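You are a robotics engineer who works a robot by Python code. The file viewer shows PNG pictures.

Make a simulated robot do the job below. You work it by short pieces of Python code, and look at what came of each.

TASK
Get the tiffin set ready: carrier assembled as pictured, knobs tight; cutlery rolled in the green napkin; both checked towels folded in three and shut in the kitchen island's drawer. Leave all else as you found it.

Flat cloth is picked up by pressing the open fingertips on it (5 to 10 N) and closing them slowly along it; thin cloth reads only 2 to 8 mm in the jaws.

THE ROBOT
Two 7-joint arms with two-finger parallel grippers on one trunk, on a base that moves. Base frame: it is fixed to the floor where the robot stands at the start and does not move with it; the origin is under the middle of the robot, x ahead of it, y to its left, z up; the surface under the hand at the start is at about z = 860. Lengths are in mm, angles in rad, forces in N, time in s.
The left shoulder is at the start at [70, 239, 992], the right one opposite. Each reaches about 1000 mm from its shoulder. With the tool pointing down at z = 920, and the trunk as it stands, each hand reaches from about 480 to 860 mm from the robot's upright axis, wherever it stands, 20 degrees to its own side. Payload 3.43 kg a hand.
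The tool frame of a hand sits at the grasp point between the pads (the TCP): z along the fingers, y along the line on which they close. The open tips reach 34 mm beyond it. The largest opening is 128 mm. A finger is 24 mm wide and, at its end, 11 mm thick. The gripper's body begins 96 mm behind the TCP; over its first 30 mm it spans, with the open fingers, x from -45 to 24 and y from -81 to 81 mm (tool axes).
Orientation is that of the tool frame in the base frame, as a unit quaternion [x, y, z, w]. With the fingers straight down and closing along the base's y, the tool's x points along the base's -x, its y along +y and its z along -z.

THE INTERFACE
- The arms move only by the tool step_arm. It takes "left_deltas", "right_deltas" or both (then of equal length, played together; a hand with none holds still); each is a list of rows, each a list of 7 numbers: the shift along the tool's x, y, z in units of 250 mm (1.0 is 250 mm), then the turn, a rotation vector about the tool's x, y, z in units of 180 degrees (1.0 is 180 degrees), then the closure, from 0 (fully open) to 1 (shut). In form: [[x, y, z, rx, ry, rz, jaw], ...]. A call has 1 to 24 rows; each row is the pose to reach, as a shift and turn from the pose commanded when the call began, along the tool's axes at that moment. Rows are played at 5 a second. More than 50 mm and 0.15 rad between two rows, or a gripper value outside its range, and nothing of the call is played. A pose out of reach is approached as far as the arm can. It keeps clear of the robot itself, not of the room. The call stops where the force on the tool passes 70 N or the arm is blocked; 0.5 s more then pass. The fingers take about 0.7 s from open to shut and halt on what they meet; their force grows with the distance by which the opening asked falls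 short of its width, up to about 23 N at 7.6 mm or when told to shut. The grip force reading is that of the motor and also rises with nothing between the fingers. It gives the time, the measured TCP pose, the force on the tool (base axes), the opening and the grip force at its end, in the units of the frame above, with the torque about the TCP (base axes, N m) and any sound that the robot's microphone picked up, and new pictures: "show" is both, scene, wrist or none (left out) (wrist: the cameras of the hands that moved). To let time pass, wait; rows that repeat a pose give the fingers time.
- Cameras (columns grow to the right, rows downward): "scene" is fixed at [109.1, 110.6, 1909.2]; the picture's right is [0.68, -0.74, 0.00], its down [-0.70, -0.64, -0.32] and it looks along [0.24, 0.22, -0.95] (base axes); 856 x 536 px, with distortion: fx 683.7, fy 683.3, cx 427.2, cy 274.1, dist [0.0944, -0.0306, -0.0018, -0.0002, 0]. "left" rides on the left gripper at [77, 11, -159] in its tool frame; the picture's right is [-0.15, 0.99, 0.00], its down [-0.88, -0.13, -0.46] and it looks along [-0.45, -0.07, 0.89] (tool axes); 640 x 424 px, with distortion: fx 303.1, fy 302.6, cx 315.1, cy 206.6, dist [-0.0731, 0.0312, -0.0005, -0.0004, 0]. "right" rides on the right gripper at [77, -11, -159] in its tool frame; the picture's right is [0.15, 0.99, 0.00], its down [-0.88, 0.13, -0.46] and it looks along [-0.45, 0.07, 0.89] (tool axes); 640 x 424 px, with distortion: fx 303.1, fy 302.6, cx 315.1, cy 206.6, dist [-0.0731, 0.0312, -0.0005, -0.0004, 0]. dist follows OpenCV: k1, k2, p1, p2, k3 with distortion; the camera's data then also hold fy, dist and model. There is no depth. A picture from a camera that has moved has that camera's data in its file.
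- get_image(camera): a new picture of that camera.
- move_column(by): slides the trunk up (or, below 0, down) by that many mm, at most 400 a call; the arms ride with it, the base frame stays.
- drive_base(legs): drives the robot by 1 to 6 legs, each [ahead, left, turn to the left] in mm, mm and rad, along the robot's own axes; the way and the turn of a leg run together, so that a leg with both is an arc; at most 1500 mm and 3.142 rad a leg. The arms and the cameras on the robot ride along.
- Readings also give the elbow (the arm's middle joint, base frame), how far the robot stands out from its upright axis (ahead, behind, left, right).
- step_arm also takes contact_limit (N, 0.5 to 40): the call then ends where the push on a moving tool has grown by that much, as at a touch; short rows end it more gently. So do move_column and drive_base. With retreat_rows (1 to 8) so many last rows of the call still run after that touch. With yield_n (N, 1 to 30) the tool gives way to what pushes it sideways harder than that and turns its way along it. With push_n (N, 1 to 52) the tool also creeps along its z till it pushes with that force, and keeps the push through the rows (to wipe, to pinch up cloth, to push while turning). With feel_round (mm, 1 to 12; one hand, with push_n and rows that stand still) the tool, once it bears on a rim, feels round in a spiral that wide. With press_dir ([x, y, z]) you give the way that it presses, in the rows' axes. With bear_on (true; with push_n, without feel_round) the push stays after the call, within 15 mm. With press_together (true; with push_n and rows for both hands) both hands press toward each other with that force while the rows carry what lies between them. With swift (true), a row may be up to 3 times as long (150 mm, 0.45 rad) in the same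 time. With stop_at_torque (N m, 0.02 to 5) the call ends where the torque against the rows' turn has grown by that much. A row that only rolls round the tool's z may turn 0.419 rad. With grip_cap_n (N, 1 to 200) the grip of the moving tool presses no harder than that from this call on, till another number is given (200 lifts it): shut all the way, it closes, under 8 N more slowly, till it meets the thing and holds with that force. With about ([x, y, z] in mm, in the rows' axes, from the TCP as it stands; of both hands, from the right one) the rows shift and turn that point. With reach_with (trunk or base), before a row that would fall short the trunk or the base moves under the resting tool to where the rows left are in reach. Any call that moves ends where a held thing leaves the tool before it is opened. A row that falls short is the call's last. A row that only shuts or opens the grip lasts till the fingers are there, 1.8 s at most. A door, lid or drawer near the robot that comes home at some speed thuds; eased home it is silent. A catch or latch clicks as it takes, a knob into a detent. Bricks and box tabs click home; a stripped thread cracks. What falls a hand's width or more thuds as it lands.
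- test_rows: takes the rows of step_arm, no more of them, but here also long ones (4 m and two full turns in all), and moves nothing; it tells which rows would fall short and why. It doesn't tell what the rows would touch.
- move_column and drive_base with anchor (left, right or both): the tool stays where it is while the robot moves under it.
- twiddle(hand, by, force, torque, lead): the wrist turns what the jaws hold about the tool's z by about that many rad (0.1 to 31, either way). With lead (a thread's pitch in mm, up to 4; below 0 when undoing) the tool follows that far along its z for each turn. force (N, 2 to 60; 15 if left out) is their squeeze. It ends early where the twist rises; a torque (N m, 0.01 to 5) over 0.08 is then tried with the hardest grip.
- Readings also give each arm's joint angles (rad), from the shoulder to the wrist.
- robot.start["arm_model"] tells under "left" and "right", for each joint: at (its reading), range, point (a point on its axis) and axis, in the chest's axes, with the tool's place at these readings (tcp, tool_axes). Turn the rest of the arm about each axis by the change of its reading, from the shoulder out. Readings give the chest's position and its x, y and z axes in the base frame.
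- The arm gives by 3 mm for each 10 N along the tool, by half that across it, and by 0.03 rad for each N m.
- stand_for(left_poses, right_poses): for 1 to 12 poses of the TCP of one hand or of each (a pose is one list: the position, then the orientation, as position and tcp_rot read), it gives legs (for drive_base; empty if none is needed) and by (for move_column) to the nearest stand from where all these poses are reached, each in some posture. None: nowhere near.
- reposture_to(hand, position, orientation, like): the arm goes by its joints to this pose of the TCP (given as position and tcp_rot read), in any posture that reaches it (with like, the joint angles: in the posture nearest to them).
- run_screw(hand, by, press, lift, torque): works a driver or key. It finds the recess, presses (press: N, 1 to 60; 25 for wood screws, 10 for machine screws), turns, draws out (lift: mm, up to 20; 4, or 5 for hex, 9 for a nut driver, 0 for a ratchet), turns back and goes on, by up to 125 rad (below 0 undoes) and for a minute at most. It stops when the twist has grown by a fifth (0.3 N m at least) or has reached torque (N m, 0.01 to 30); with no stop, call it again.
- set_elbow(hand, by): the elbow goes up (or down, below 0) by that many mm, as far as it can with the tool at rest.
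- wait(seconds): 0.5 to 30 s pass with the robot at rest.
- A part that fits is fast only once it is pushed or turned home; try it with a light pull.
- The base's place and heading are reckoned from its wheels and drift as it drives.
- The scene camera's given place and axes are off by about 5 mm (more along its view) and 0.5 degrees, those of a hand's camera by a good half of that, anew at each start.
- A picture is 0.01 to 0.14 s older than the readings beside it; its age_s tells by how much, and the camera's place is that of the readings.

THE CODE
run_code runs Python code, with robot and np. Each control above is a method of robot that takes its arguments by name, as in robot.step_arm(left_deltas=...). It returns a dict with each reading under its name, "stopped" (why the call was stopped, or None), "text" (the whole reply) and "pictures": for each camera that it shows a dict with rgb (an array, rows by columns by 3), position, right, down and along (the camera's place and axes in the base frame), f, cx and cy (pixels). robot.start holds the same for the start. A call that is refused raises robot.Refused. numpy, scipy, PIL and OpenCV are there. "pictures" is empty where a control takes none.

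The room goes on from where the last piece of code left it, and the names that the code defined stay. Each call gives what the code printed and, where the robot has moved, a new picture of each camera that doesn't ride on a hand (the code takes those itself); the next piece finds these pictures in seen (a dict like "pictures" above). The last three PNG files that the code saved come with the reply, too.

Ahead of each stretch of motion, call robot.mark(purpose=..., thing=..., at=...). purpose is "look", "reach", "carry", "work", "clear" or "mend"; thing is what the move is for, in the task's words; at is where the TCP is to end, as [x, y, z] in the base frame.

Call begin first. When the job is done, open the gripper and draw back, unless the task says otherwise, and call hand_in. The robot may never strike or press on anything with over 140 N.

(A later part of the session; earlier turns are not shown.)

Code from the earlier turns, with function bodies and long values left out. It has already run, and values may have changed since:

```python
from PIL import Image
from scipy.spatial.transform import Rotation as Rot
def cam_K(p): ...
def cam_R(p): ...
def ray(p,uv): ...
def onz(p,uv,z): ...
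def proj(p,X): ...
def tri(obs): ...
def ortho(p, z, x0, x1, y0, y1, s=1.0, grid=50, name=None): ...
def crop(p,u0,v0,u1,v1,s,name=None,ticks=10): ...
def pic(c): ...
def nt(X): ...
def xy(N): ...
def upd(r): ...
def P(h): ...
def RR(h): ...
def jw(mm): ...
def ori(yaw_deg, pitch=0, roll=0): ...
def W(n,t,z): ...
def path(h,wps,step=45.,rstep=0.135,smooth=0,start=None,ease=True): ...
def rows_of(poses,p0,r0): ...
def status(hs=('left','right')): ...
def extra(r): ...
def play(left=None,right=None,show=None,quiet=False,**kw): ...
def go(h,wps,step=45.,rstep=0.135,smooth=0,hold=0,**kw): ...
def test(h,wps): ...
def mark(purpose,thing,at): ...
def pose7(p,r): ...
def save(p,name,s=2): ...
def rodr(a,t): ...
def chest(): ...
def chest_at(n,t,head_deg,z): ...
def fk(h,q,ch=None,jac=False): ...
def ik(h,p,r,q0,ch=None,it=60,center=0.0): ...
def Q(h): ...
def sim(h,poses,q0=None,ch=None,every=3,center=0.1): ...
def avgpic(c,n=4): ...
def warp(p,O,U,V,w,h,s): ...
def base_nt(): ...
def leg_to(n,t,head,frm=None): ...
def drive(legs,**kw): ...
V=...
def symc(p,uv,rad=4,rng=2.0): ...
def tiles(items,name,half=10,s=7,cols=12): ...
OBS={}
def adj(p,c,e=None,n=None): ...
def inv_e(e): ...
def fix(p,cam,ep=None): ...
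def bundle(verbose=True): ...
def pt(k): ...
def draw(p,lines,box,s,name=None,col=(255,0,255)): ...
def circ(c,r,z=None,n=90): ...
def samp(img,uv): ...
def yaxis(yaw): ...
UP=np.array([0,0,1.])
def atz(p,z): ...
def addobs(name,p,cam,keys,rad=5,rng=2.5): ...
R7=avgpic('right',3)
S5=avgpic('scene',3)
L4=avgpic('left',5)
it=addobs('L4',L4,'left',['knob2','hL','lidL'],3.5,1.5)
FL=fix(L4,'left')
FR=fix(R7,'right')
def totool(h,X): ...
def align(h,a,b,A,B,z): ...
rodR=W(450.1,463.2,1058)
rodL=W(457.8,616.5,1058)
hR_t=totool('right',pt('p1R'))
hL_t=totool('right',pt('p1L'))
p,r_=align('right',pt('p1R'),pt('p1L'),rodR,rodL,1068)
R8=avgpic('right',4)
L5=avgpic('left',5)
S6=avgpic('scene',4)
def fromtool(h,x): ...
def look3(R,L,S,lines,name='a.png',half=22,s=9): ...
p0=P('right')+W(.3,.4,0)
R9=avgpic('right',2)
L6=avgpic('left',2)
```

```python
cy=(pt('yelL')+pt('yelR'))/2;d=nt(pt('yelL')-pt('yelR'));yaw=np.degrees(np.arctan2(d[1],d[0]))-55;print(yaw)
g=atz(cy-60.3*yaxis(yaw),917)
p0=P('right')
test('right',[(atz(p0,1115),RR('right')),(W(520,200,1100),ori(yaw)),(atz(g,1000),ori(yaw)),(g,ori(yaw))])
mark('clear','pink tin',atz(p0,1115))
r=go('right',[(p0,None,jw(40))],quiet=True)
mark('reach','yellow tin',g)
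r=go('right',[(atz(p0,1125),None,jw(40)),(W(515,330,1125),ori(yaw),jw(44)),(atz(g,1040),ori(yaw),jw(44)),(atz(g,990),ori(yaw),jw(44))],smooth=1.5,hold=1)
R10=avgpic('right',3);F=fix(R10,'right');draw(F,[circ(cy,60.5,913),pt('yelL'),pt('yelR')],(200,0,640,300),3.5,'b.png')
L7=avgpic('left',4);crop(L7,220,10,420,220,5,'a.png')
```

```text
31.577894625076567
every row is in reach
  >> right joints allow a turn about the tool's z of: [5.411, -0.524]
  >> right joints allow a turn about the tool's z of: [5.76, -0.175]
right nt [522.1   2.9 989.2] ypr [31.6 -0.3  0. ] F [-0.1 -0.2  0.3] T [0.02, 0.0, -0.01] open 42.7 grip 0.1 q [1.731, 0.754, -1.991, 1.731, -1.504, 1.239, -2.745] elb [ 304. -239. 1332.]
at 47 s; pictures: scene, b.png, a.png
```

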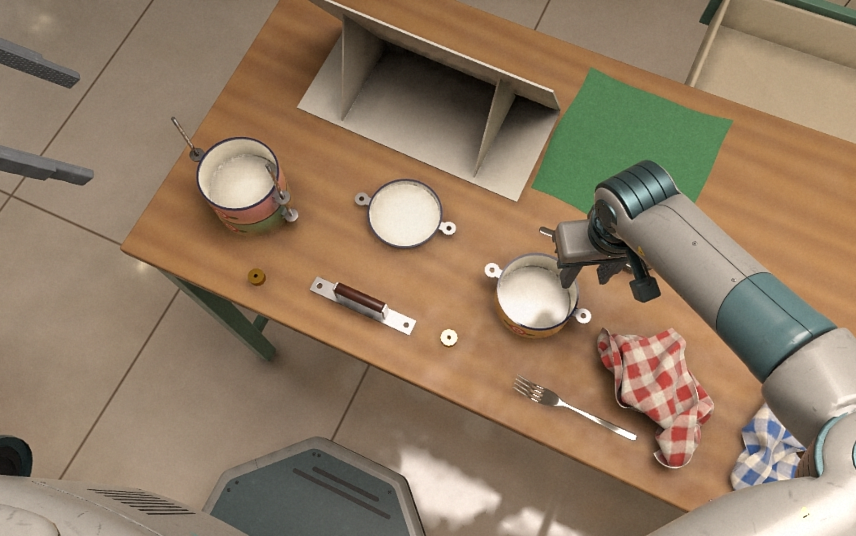

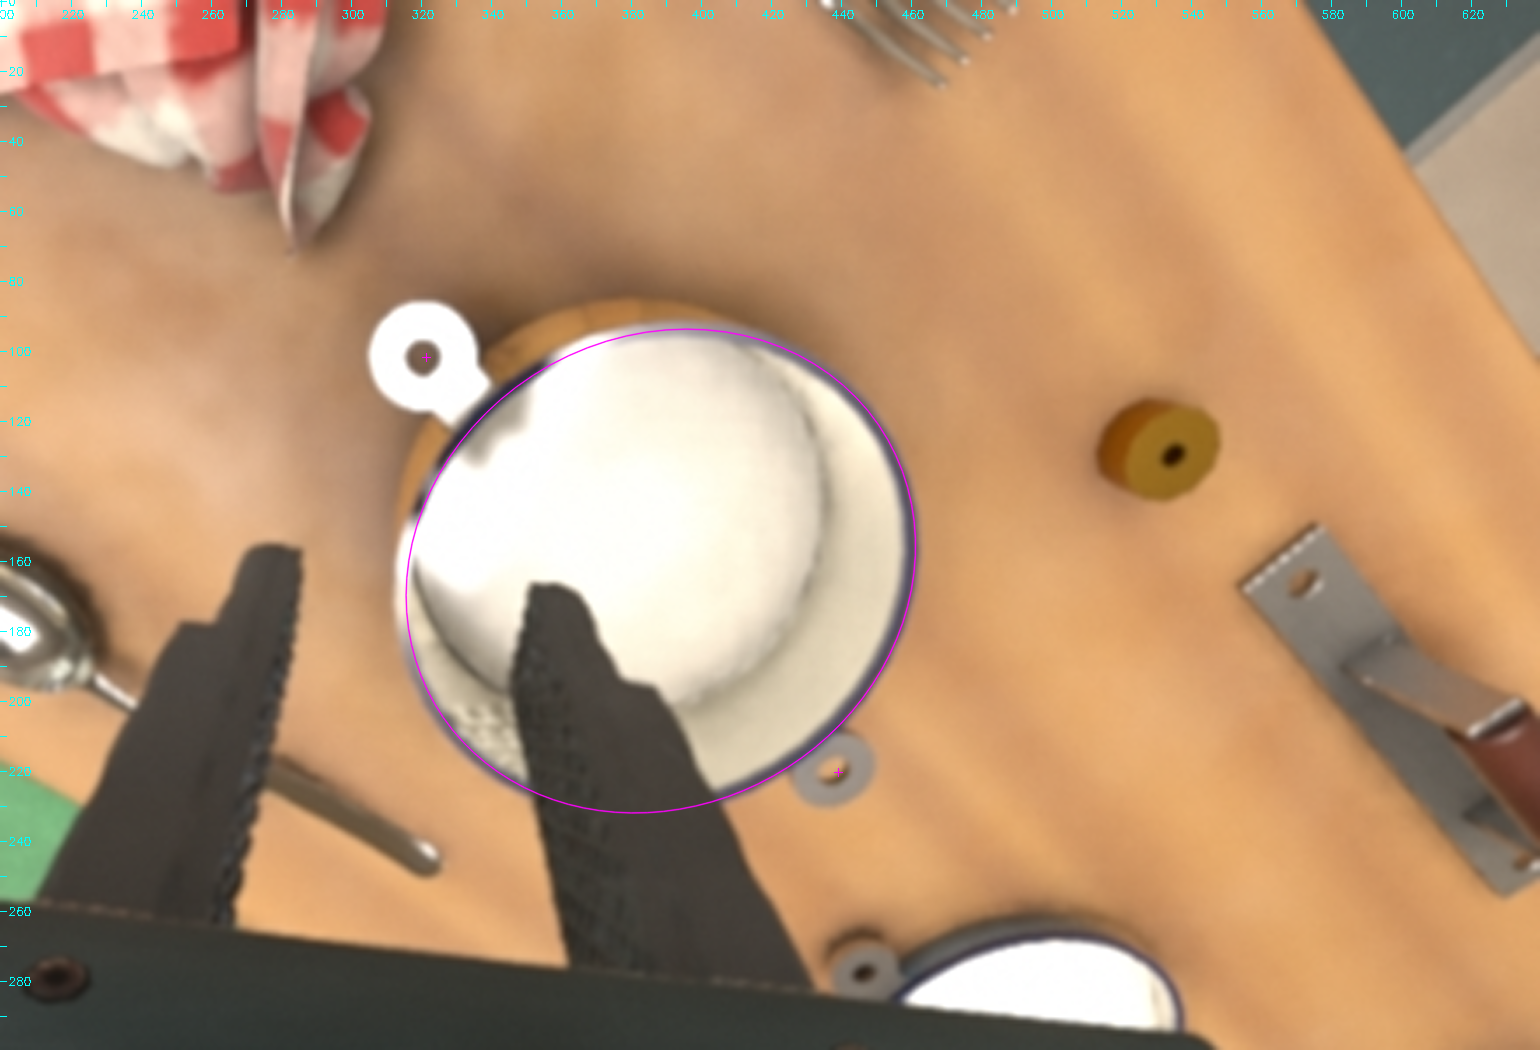

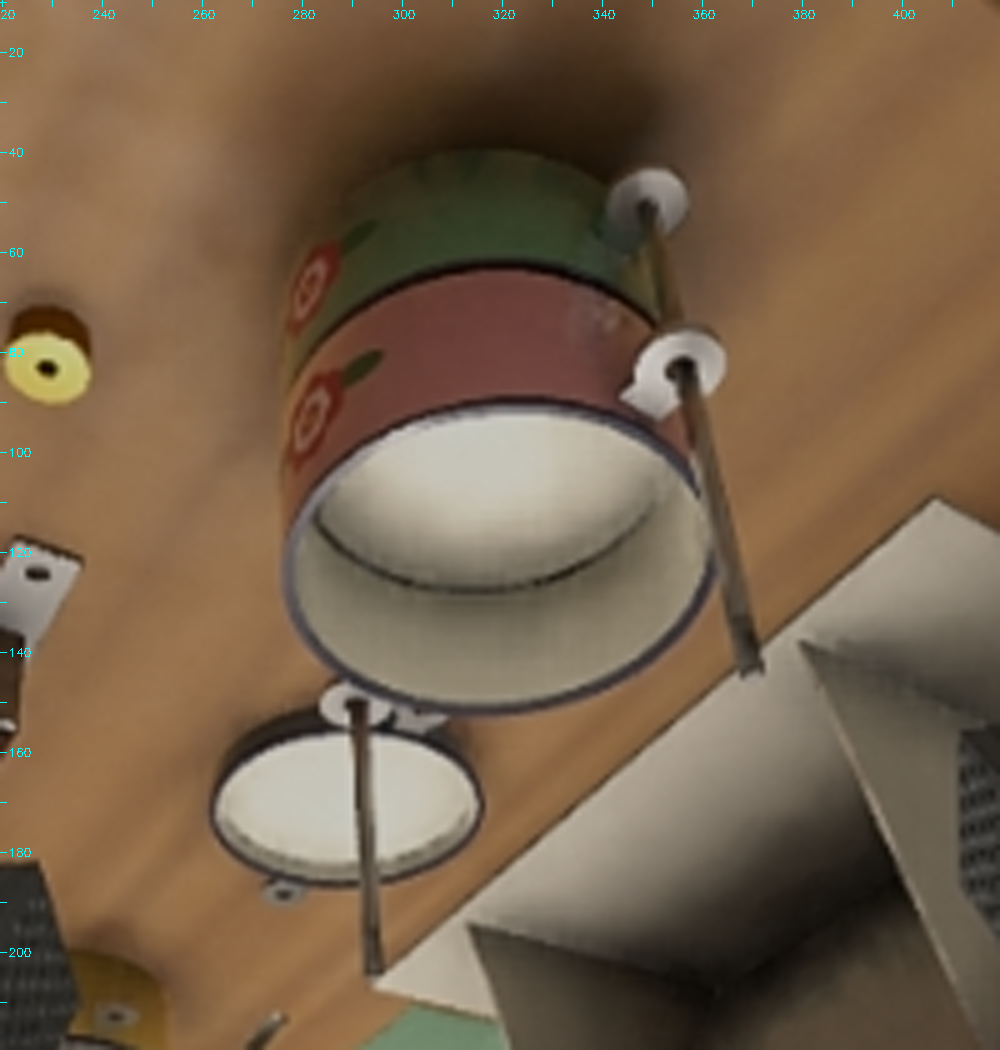

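```python
it=addobs('R10',R10,'right',['yelR','knob1','lidR'],4.5,2.5)
g=g-1.0*yaxis(yaw)
r=go('right',[(g,ori(yaw),None)],step=30,smooth=1)
r=go('right',[(g,ori(yaw),1)],hold=1)
R11=avgpic('right',3)
a=symc(R11,(320.3,120),9,3);print(a,OBS['R7','p1R'],OBS['R7','p1L'])
tiles(it+[('R',R11,a),('L',R11,OBS['R7','p1L']),('L7',R7,OBS['R7','p1L'])],'t.png',12,11,6)
```

```text
>> right joints allow a turn about the tool's z of: [5.76, -0.175]
right nt [524.4   2.1 917.2] ypr [31.6 -0.   0.1] F [0.  0.  0.4] T [0.0, 0.01, 0.0] open 42.7 grip 0.1 q [1.623, 0.719, -2.032, 1.667, -1.573, 1.138, -2.749] elb [ 315. -228. 1295.]
  >> right joints allow a turn about the tool's z of: [5.76, -0.175]
right nt [523.8   2.1 917.1] ypr [31.3 -0.   0.1] F [-0.3 -0.2  0. ] T [0.02, -0.07, 0.04] open 2.9 grip 22.9 q [1.623, 0.721, -2.032, 1.669, -1.574, 1.14, -2.74] elb [ 315. -228. 1295.]
[321.2 117.9] [320.4 120.4] [474.8 266.1]
at 48 s; pictures: scene, t.png
```

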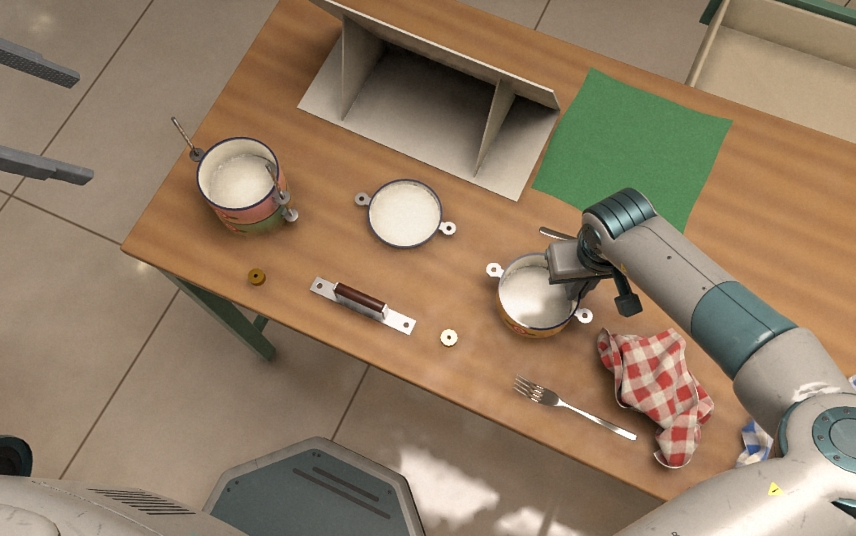

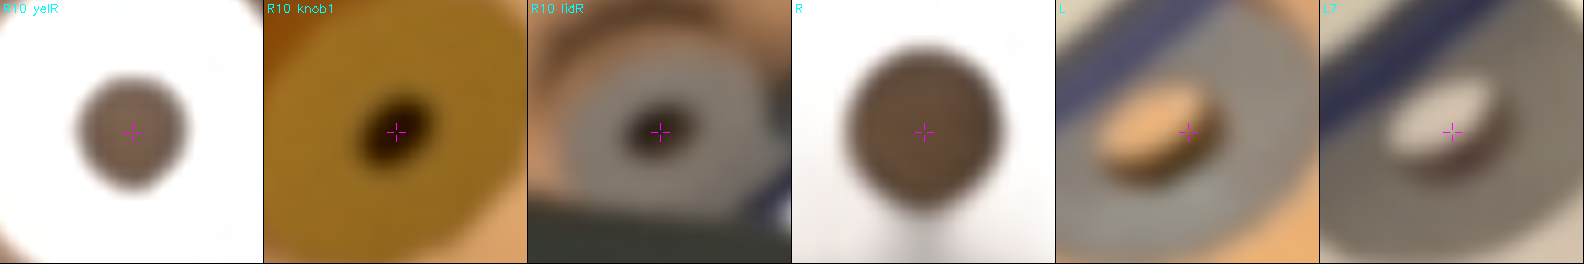

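```python
def intool(h,p,uv,zt):
    F=fix(p,h);o=totool(h,F['position']);v=RR(h).inv().apply(ray(F,uv)[0]);return o+v*(zt-o[2])/v[2]
hR_t=intool('right',R11,a,13.3);hL_t=intool('right',R11,OBS['R7','p1L']+[-2.2,-.3],12.4);print(hR_t,hL_t,np.linalg.norm(hR_t-hL_t))
p,r_=align('right',fromtool('right',hR_t),fromtool('right',hL_t),rodR,rodL,1068)
mark('carry','yellow tin',atz(p,1023))
p0=P('right')
r=go('right',[(atz(p0,1010),None,1),(W(500,200,1140),r_,1),(atz(p,1140),r_,1)],step=42,smooth=2.5,quiet=True)
r=go('right',[(p,r_,1)],step=20,smooth=1,hold=2)
R8=avgpic('right',4);L5=avgpic('left',5);S6=avgpic('scene',3)
look3(R8,L5,S6,[rodR,rodL,circ(fromtool('right',hR_t),4.3),circ(fromtool('right',hL_t),4.3)],s=12)
print(nt(fromtool('right',hR_t)),nt(fromtool('right',hL_t)))
```

```text
[43.98534998 -5.2497742  13.3       ] [-42.77993453 119.99033834  12.4       ] 152.36177468170132
shift [-39.6 489.  163.6] turn 0.57
  >> right joints allow a turn about the tool's z of: [3.316, -0.524]
  >> right joints allow a turn about the tool's z of: [3.665, -0.524]
right nt [ 483.9  491.1 1080.6] ypr [32.1  0.   0.3] F [ 0.2 -0.3 -1.5] T [-0.07, -0.03, -0.01] open 3.0 grip 22.9 q [1.777, -0.251, -1.813, 1.126, -1.26, 1.391, -2.37] elb [ 372.  170. 1367.]
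[ 449.41503711  463.28105735 1067.28221129] [ 456.2654193   615.48185839 1068.73093869]
at 55 s; pictures: scene, a.png
```

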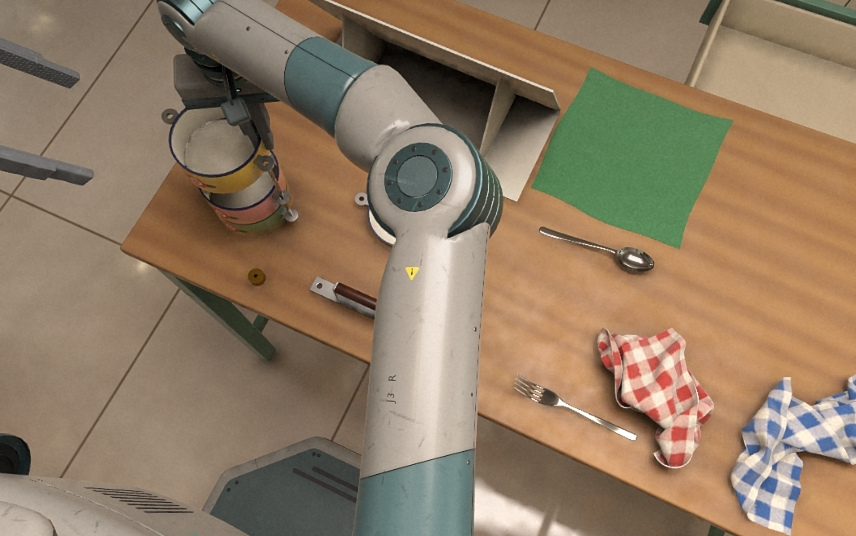

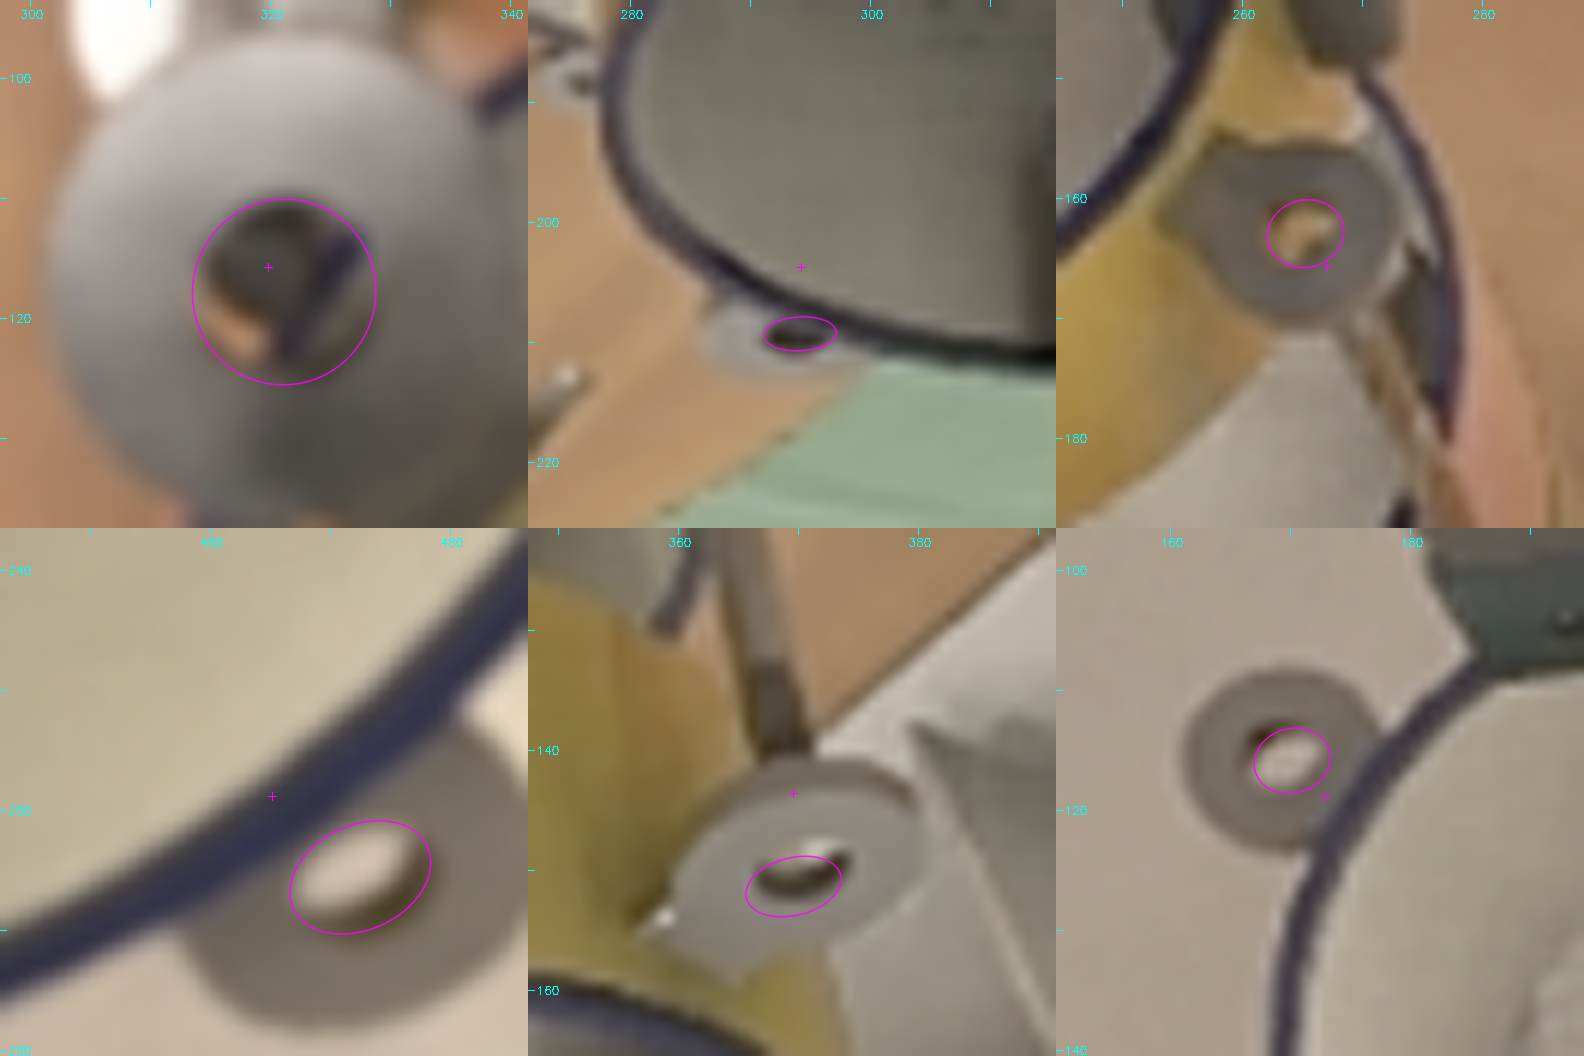

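```python
p0=P('right')+W(.7,-.3,0)
r=go('right',[(atz(p0,1076),RR('right'),1),(atz(p0,1018),RR('right'),1)],step=8,contact_limit=6)
R9=avgpic('right',2);L6=avgpic('left',2);save(R9,'a.png');crop(L6,220,10,420,220,5,'b.png')
```

```text
>> right joints allow a turn about the tool's z of: [3.84, -0.524] | stopped in row 8 (right hand): the force on the tool changed by as much as was asked; the commanded pose now lies on the row's line, as far along as the tool got
STOPPED stopped in row 8 (right hand): the force on the tool changed by as much as was asked; the commanded pose now lies on the row's line, as far along as the tool got
right nt [ 484.6  491.1 1027. ] ypr [32.1  0.1  0.4] F [ 0.1 -0.6 -1.3] T [0.07, -0.04, 0.0] open 3.0 grip 23.0 q [1.709, -0.262, -1.873, 1.124, -1.297, 1.321, -2.365] elb [ 375.  173. 1338.]
at 58 s; pictures: scene, a.png, b.png
```

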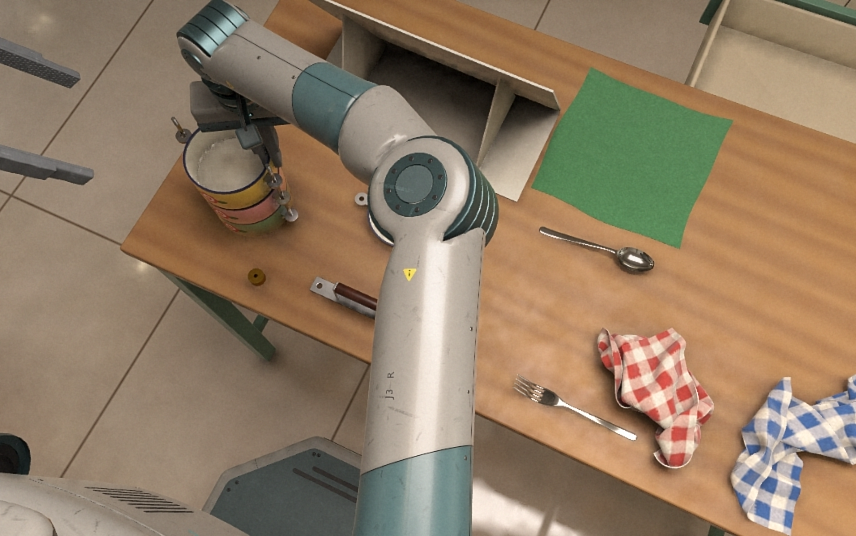

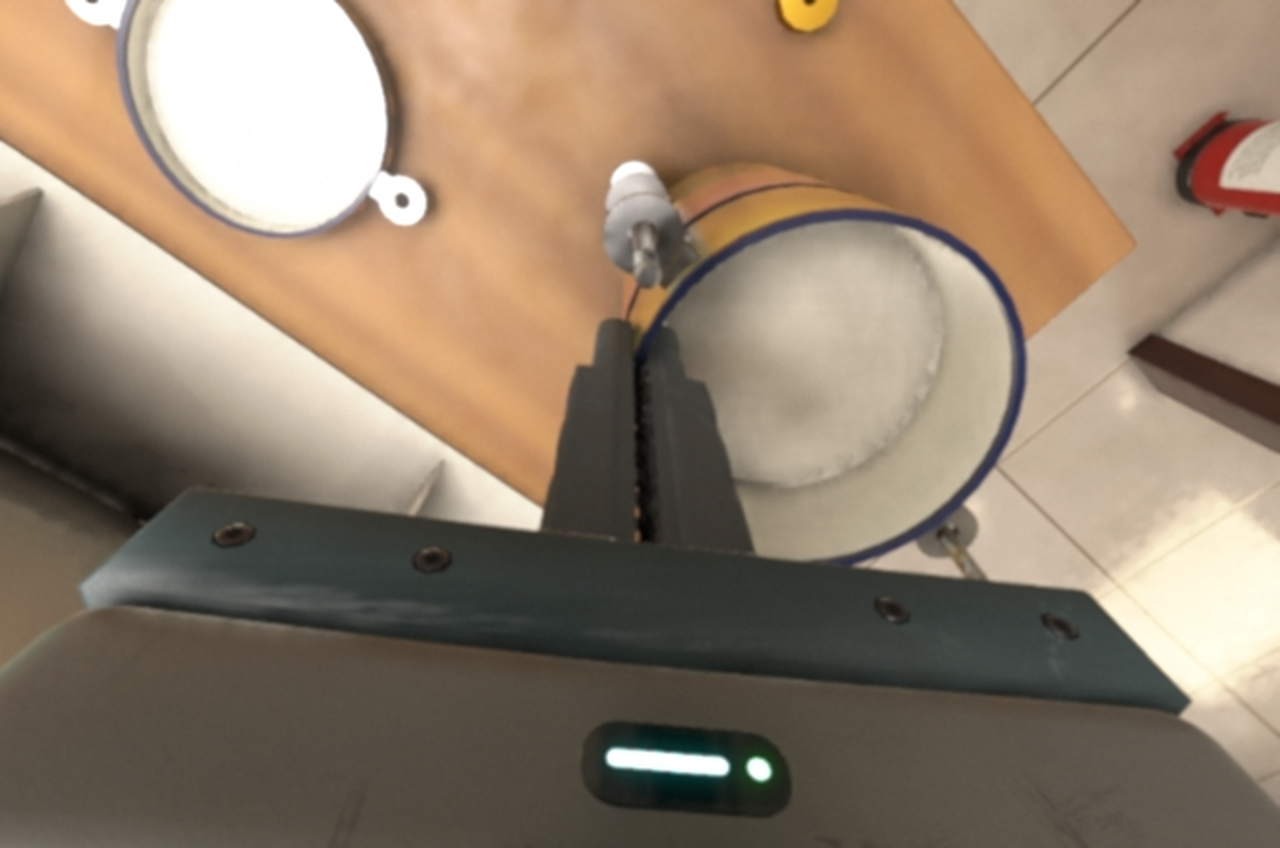

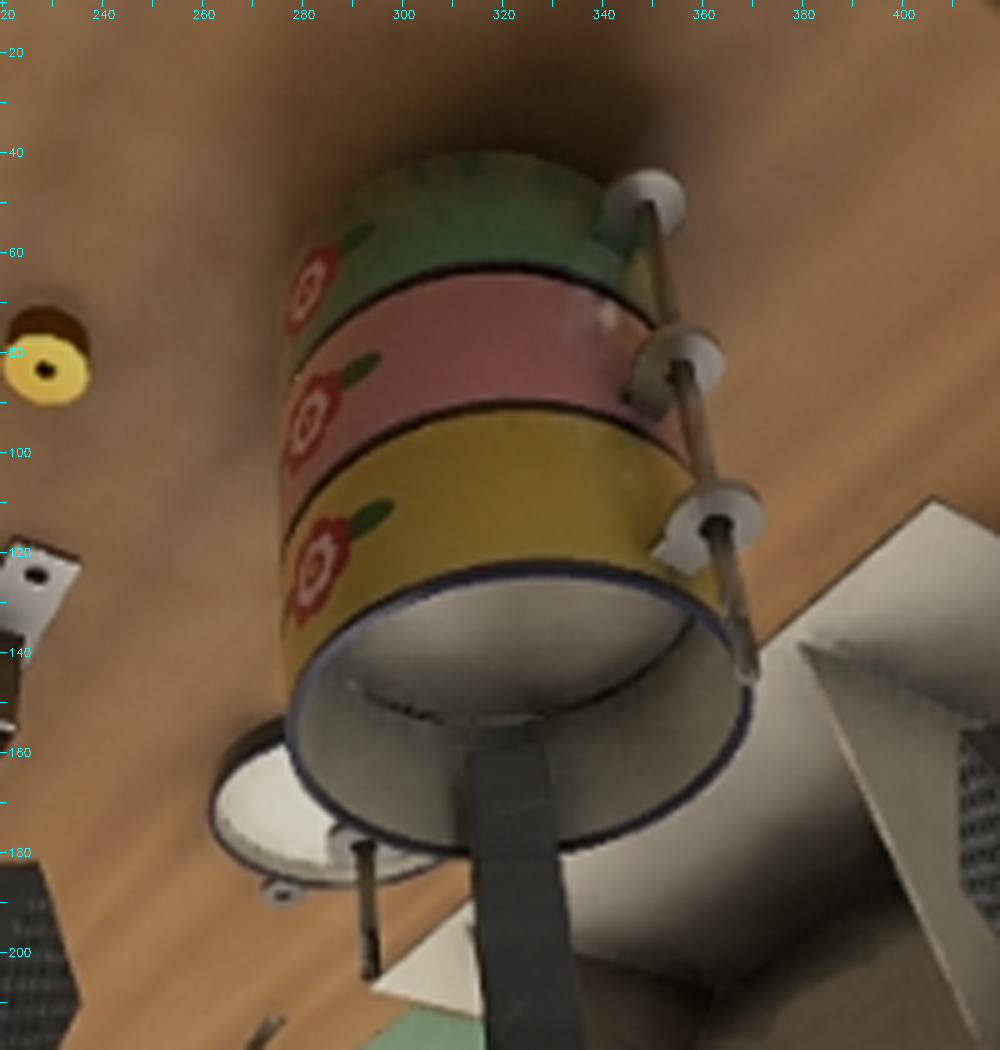

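```python
cl=(pt('lidL')+pt('lidR'))/2;d=nt(pt('lidL')-pt('lidR'));yaw=np.degrees(np.arctan2(d[1],d[0]))-55;print(yaw,nt(cl))
g=atz(cl-60.5*yaxis(yaw),897)
p0=P('right')
test('right',[(atz(p0,1115),RR('right')),(atz(g,1000),ori(yaw)),(g,ori(yaw))])
mark('clear','yellow tin',atz(p0,1115))
r=go('right',[(p0,None,jw(36))],quiet=True)
mark('reach','lid',g)
r=go('right',[(atz(p0,1120),None,jw(36)),(W(520,350,1110),ori(yaw),jw(36)),(atz(g,1000),ori(yaw),jw(36)),(atz(g,925),ori(yaw),jw(36))],smooth=1.5,hold=1)
R12=avgpic('right',3);F=fix(R12,'right');draw(F,[circ(cl,61,873),pt('lidL'),pt('lidR')],(200,0,640,300),3.5,'b.png')
```

```text
39.99686453585929 [538.16478483 302.91090403 872.0791249 ]
every row is in reach
  >> right joints allow a turn about the tool's z of: [3.84, -0.524]
  >> right joints allow a turn about the tool's z of: [5.934, -0.175]
right nt [577.3 256.1 925.6] ypr [40.1  0.1  0.1] F [-0.3 -0.1  0.1] T [0.02, -0.04, 0.0] open 36.0 grip 0.0 q [1.573, 0.173, -1.953, 1.281, -1.456, 1.203, -2.751] elb [ 400.  -11. 1281.]
at 61 s; pictures: scene, b.png
```

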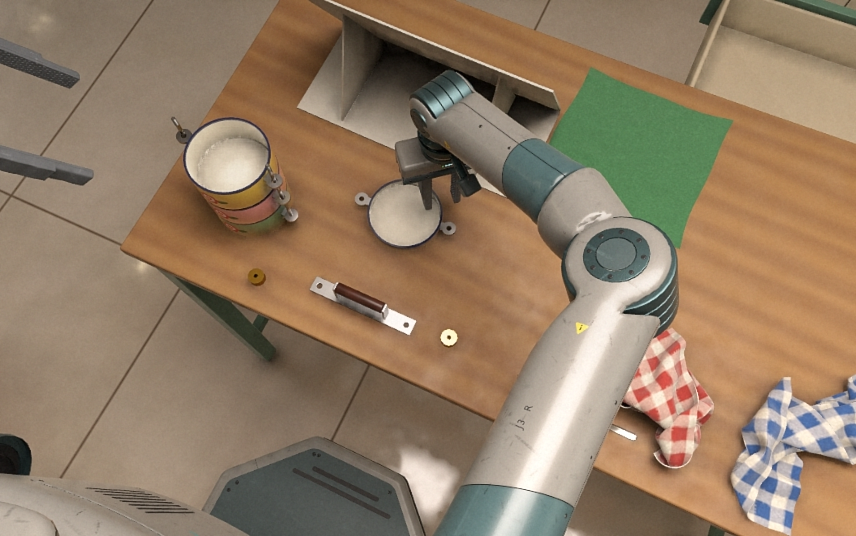

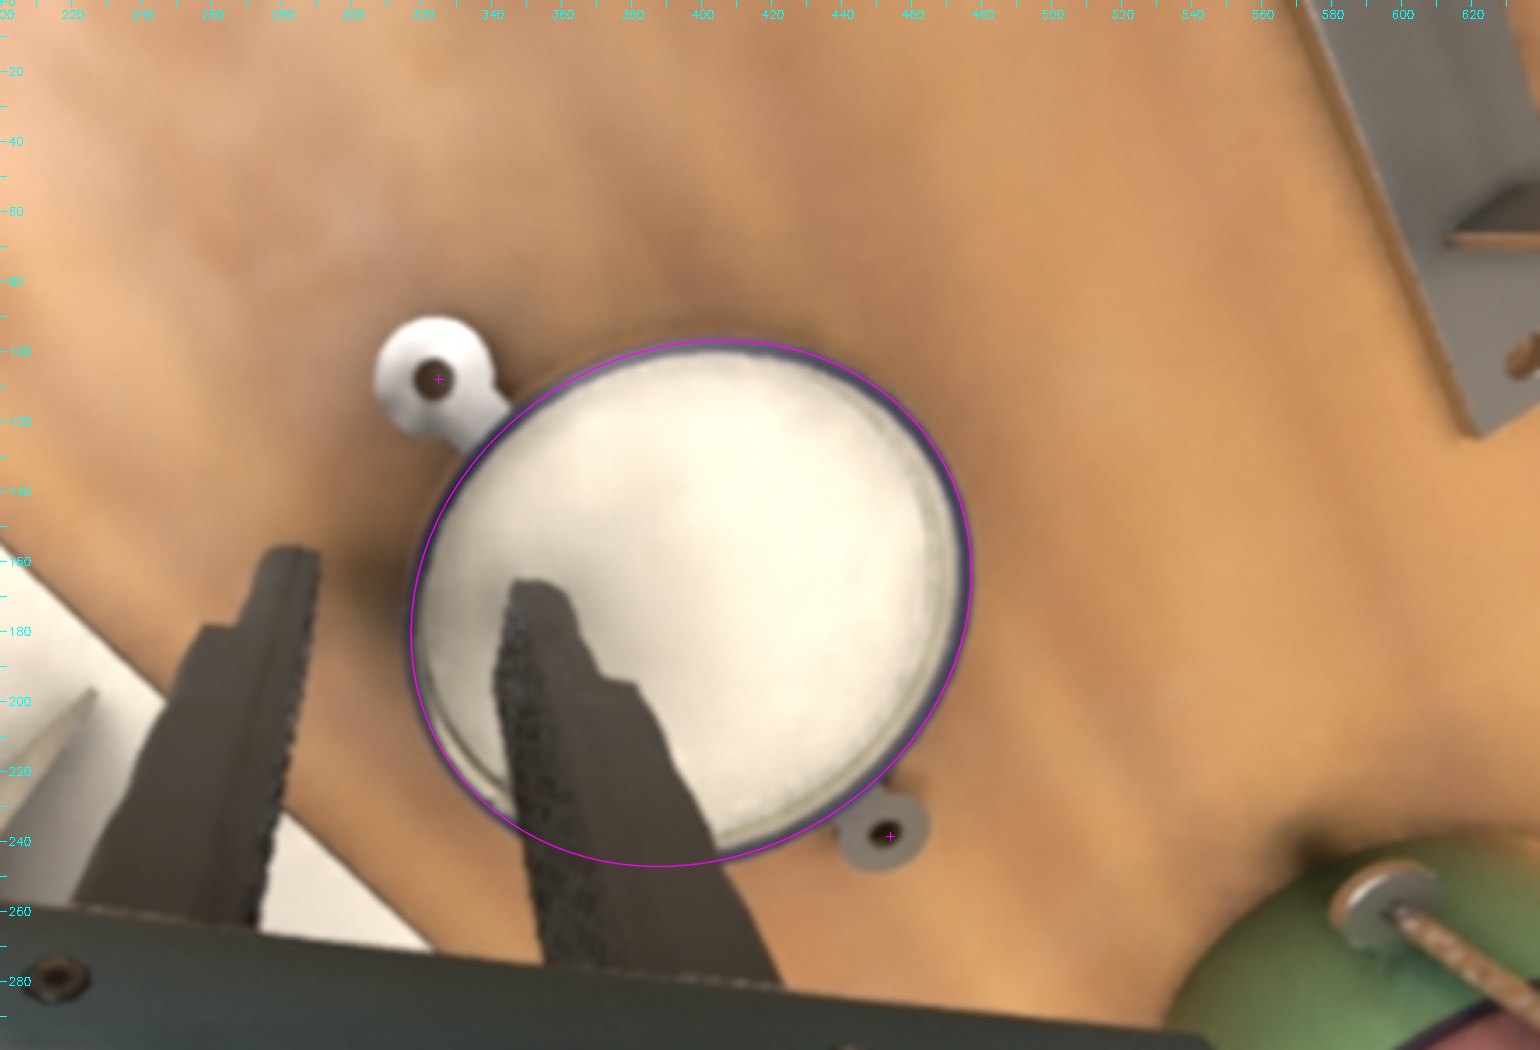

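```python
it=addobs('R12',R12,'right',['lidR','lidL'],6,2.5)
g=g-0.8*yaxis(yaw)
r=go('right',[(atz(g,905),ori(yaw),None),(atz(g,893),ori(yaw),None)],step=5,contact_limit=4)
p0=P('right')+UP*0.5
r=go('right',[(p0,RR('right'),1)],hold=1)
R13=avgpic('right',3);z13=P('right')[2]
mark('carry','lid',W(484,491,1059))
r=go('right',[(atz(p0,960),None,1)],step=25,smooth=1,hold=1)
R14=avgpic('right',3)
a=crop(R13,280,70,540,290,3.4);b=crop(R14,280,70,540,290,3.4);Image.fromarray(np.hstack([a,b])).save('a.png')
```

```text
>> right joints allow a turn about the tool's z of: [5.934, -0.175] | stopped in row 7 (right hand): the force on the tool changed by as much as was asked; the commanded pose now lies on the row's line, as far along as the tool got
STOPPED stopped in row 7 (right hand): the force on the tool changed by as much as was asked; the commanded pose now lies on the row's line, as far along as the tool got
right nt [577.3 256.  898. ] ypr [40.1 -0.1  0.1] F [ 0.1 -0.7  1. ] T [0.01, 0.04, 0.0] open 35.8 grip 0.0 q [1.529, 0.162, -1.963, 1.25, -1.48, 1.176, -2.758] elb [ 399.   -7. 1262.]
  >> right joints allow a turn about the tool's z of: [5.934, -0.175]
right nt [577.4 255.9 898.2] ypr [40.   0.1  0.1] F [0.3 0.3 0.6] T [-0.02, -0.05, -0.03] open 2.6 grip 22.7 q [1.529, 0.162, -1.963, 1.25, -1.48, 1.176, -2.758] elb [ 399.   -7. 1263.]
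  >> right joints allow a turn about the tool's z of: [5.934, -0.175]
right nt [577.  256.1 960.5] ypr [40.1  0.1  0.1] F [-0.3  0.3 -1.4] T [-0.08, -0.12, -0.02] open 2.6 grip 23.3 q [1.614, 0.188, -1.922, 1.312, -1.438, 1.251, -2.742] elb [ 399.  -17. 1300.]
at 65 s; pictures: scene, a.png
```

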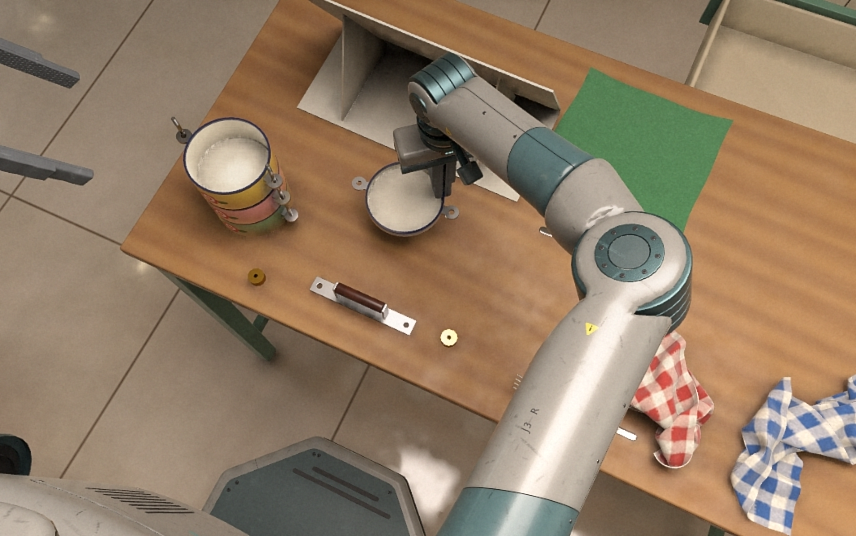

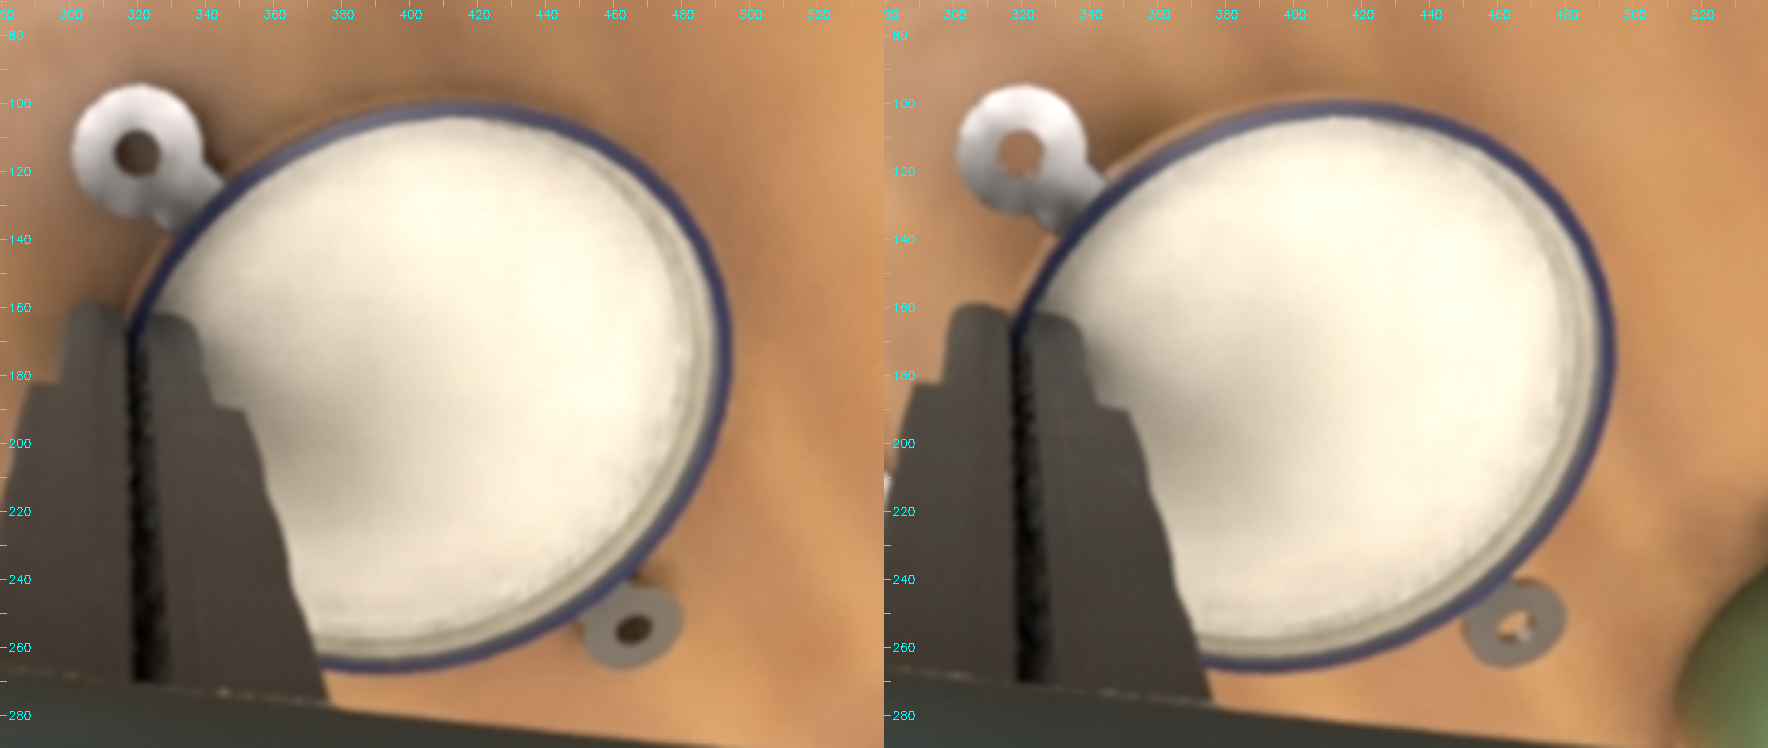

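```python
a=symc(R13,(319.7,114.6),8,2);b=symc(R13,(465.3,254.7),5,2)+[-.1,-.4];print(a,b)
zt=z13-872.0+1.0
hR_t=intool('right',R14,a,zt);hL_t=intool('right',R14,b,zt);print(hR_t,hL_t,np.linalg.norm(hR_t-hL_t))
p,r_=align('right',fromtool('right',hR_t),fromtool('right',hL_t),rodR,rodL,1068)
p0=P('right')
r=go('right',[(W(560,265,1060),None,1),(W(520,340,1125),r_,1),(atz(p,1125),r_,1),(p,r_,1)],step=30,smooth=1.5,hold=2)
R8=avgpic('right',4);L5=avgpic('left',5);S6=avgpic('scene',3)
look3(R8,L5,S6,[rodR,rodL,circ(fromtool('right',hR_t),4.3),circ(fromtool('right',hL_t),4.3)],s=12)
print(nt(fromtool('right',hR_t)),nt(fromtool('right',hL_t)))
```

```text
[319.7 115.3] [465.7 254.4]
[43.01989559 -5.77762213 27.2       ] [-42.8621858  121.48168801  27.2       ] 153.5274044599999
shift [-85.7 239.6 134.6] turn -9.0
  >> right joints allow a turn about the tool's z of: [3.665, -0.524]
right nt [ 484.6  490.9 1094.6] ypr [30.9  0.  -0.1] F [ 0.   0.  -0.7] T [-0.04, -0.05, 0.0] open 2.6 grip 23.7 q [1.789, -0.251, -1.792, 1.119, -1.26, 1.419, -2.353] elb [ 370.  170. 1374.]
[ 450.62946637  463.75452572 1067.446045  ] [ 458.95447987  617.05575345 1067.14331059]
at 69 s; pictures: scene, a.png
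```

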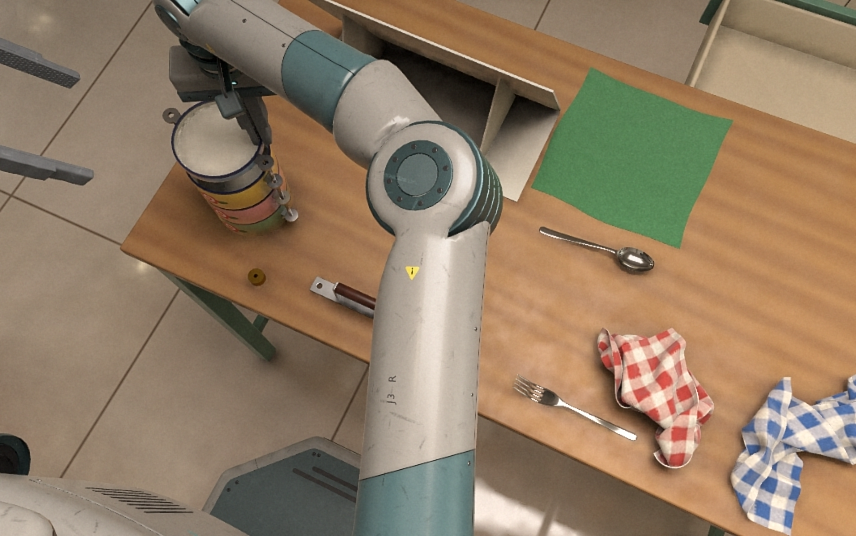

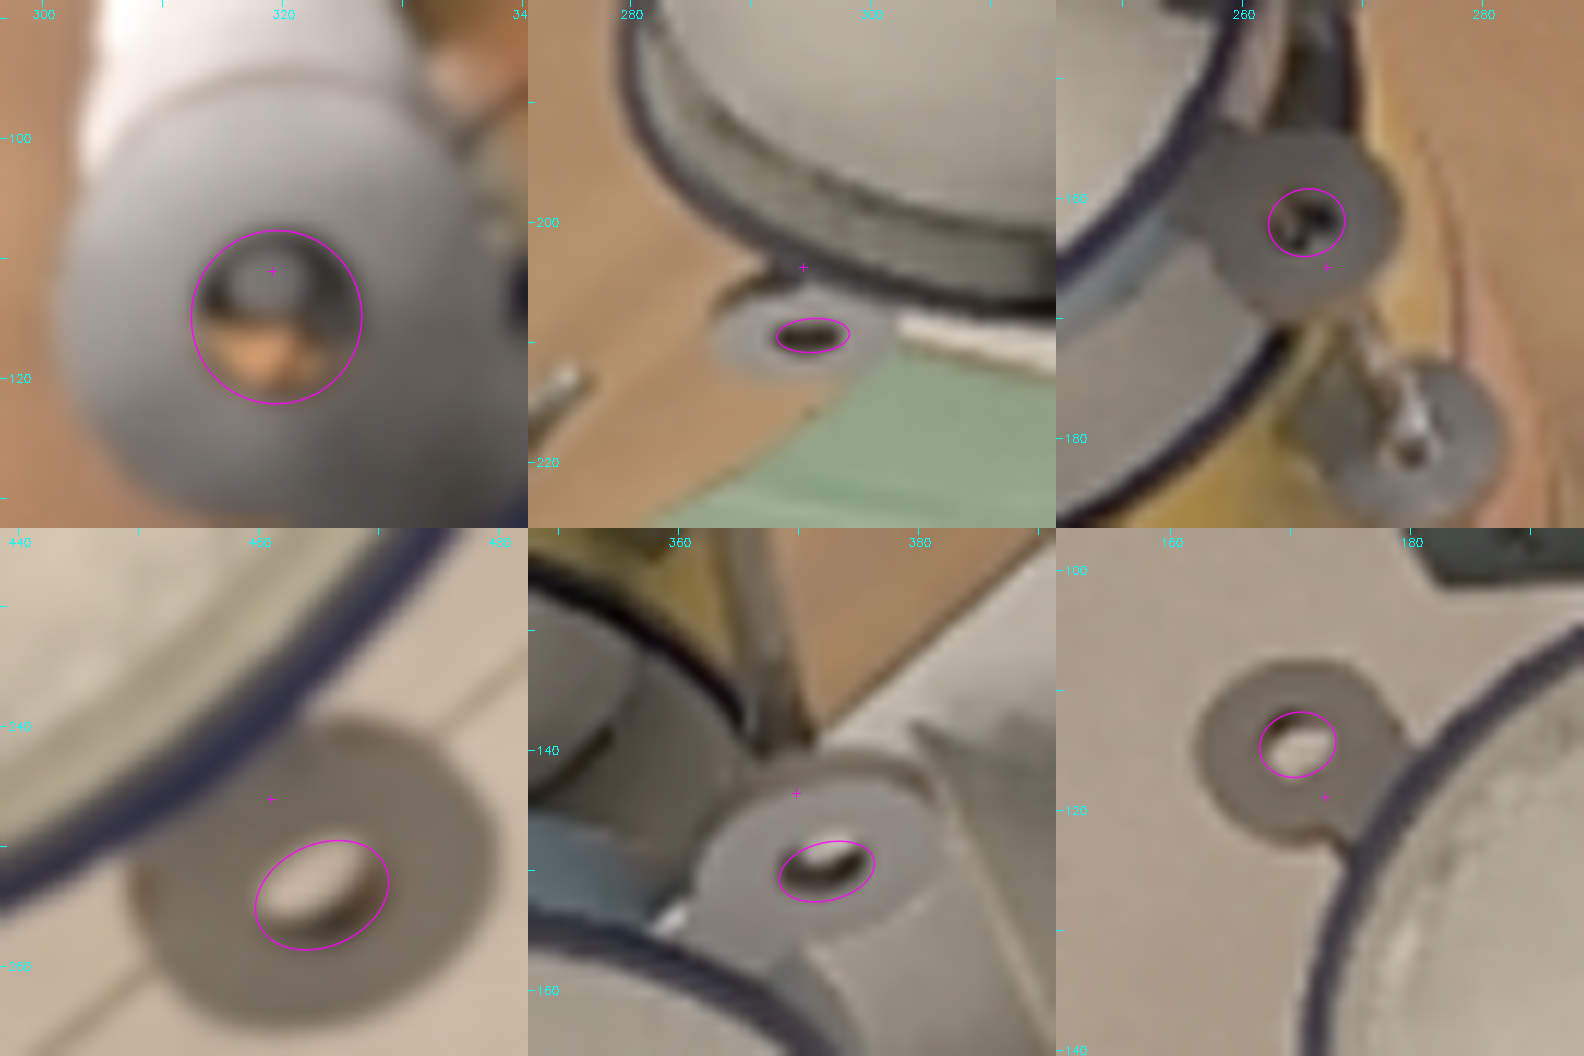

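```python
p0=P('right')+W(-.9,-.6,0)
r=go('right',[(atz(p0,1091),ori(31.1),1),(atz(p0,1055),ori(31.1),1)],step=6,contact_limit=5)
R9=avgpic('right',2);L6=avgpic('left',2);save(R9,'a.png');crop(L6,220,10,420,220,5,'b.png')
```

```text
>> right joints allow a turn about the tool's z of: [3.84, -0.524] | stopped in row 7 (right hand): the force on the tool changed by as much as was asked; the commanded pose now lies on the row's line, as far along as the tool got
STOPPED stopped in row 7 (right hand): the force on the tool changed by as much as was asked; the commanded pose now lies on the row's line, as far along as the tool got
right nt [ 483.6  489.5 1063.3] ypr [30.9  0.   0. ] F [ 0.1 -0.3 -0.9] T [0.02, 0.0, -0.02] open 2.6 grip 22.5 q [1.759, -0.253, -1.84, 1.134, -1.269, 1.365, -2.344] elb [ 373.  170. 1360.]
at 71 s; pictures: scene, a.png, b.png
```

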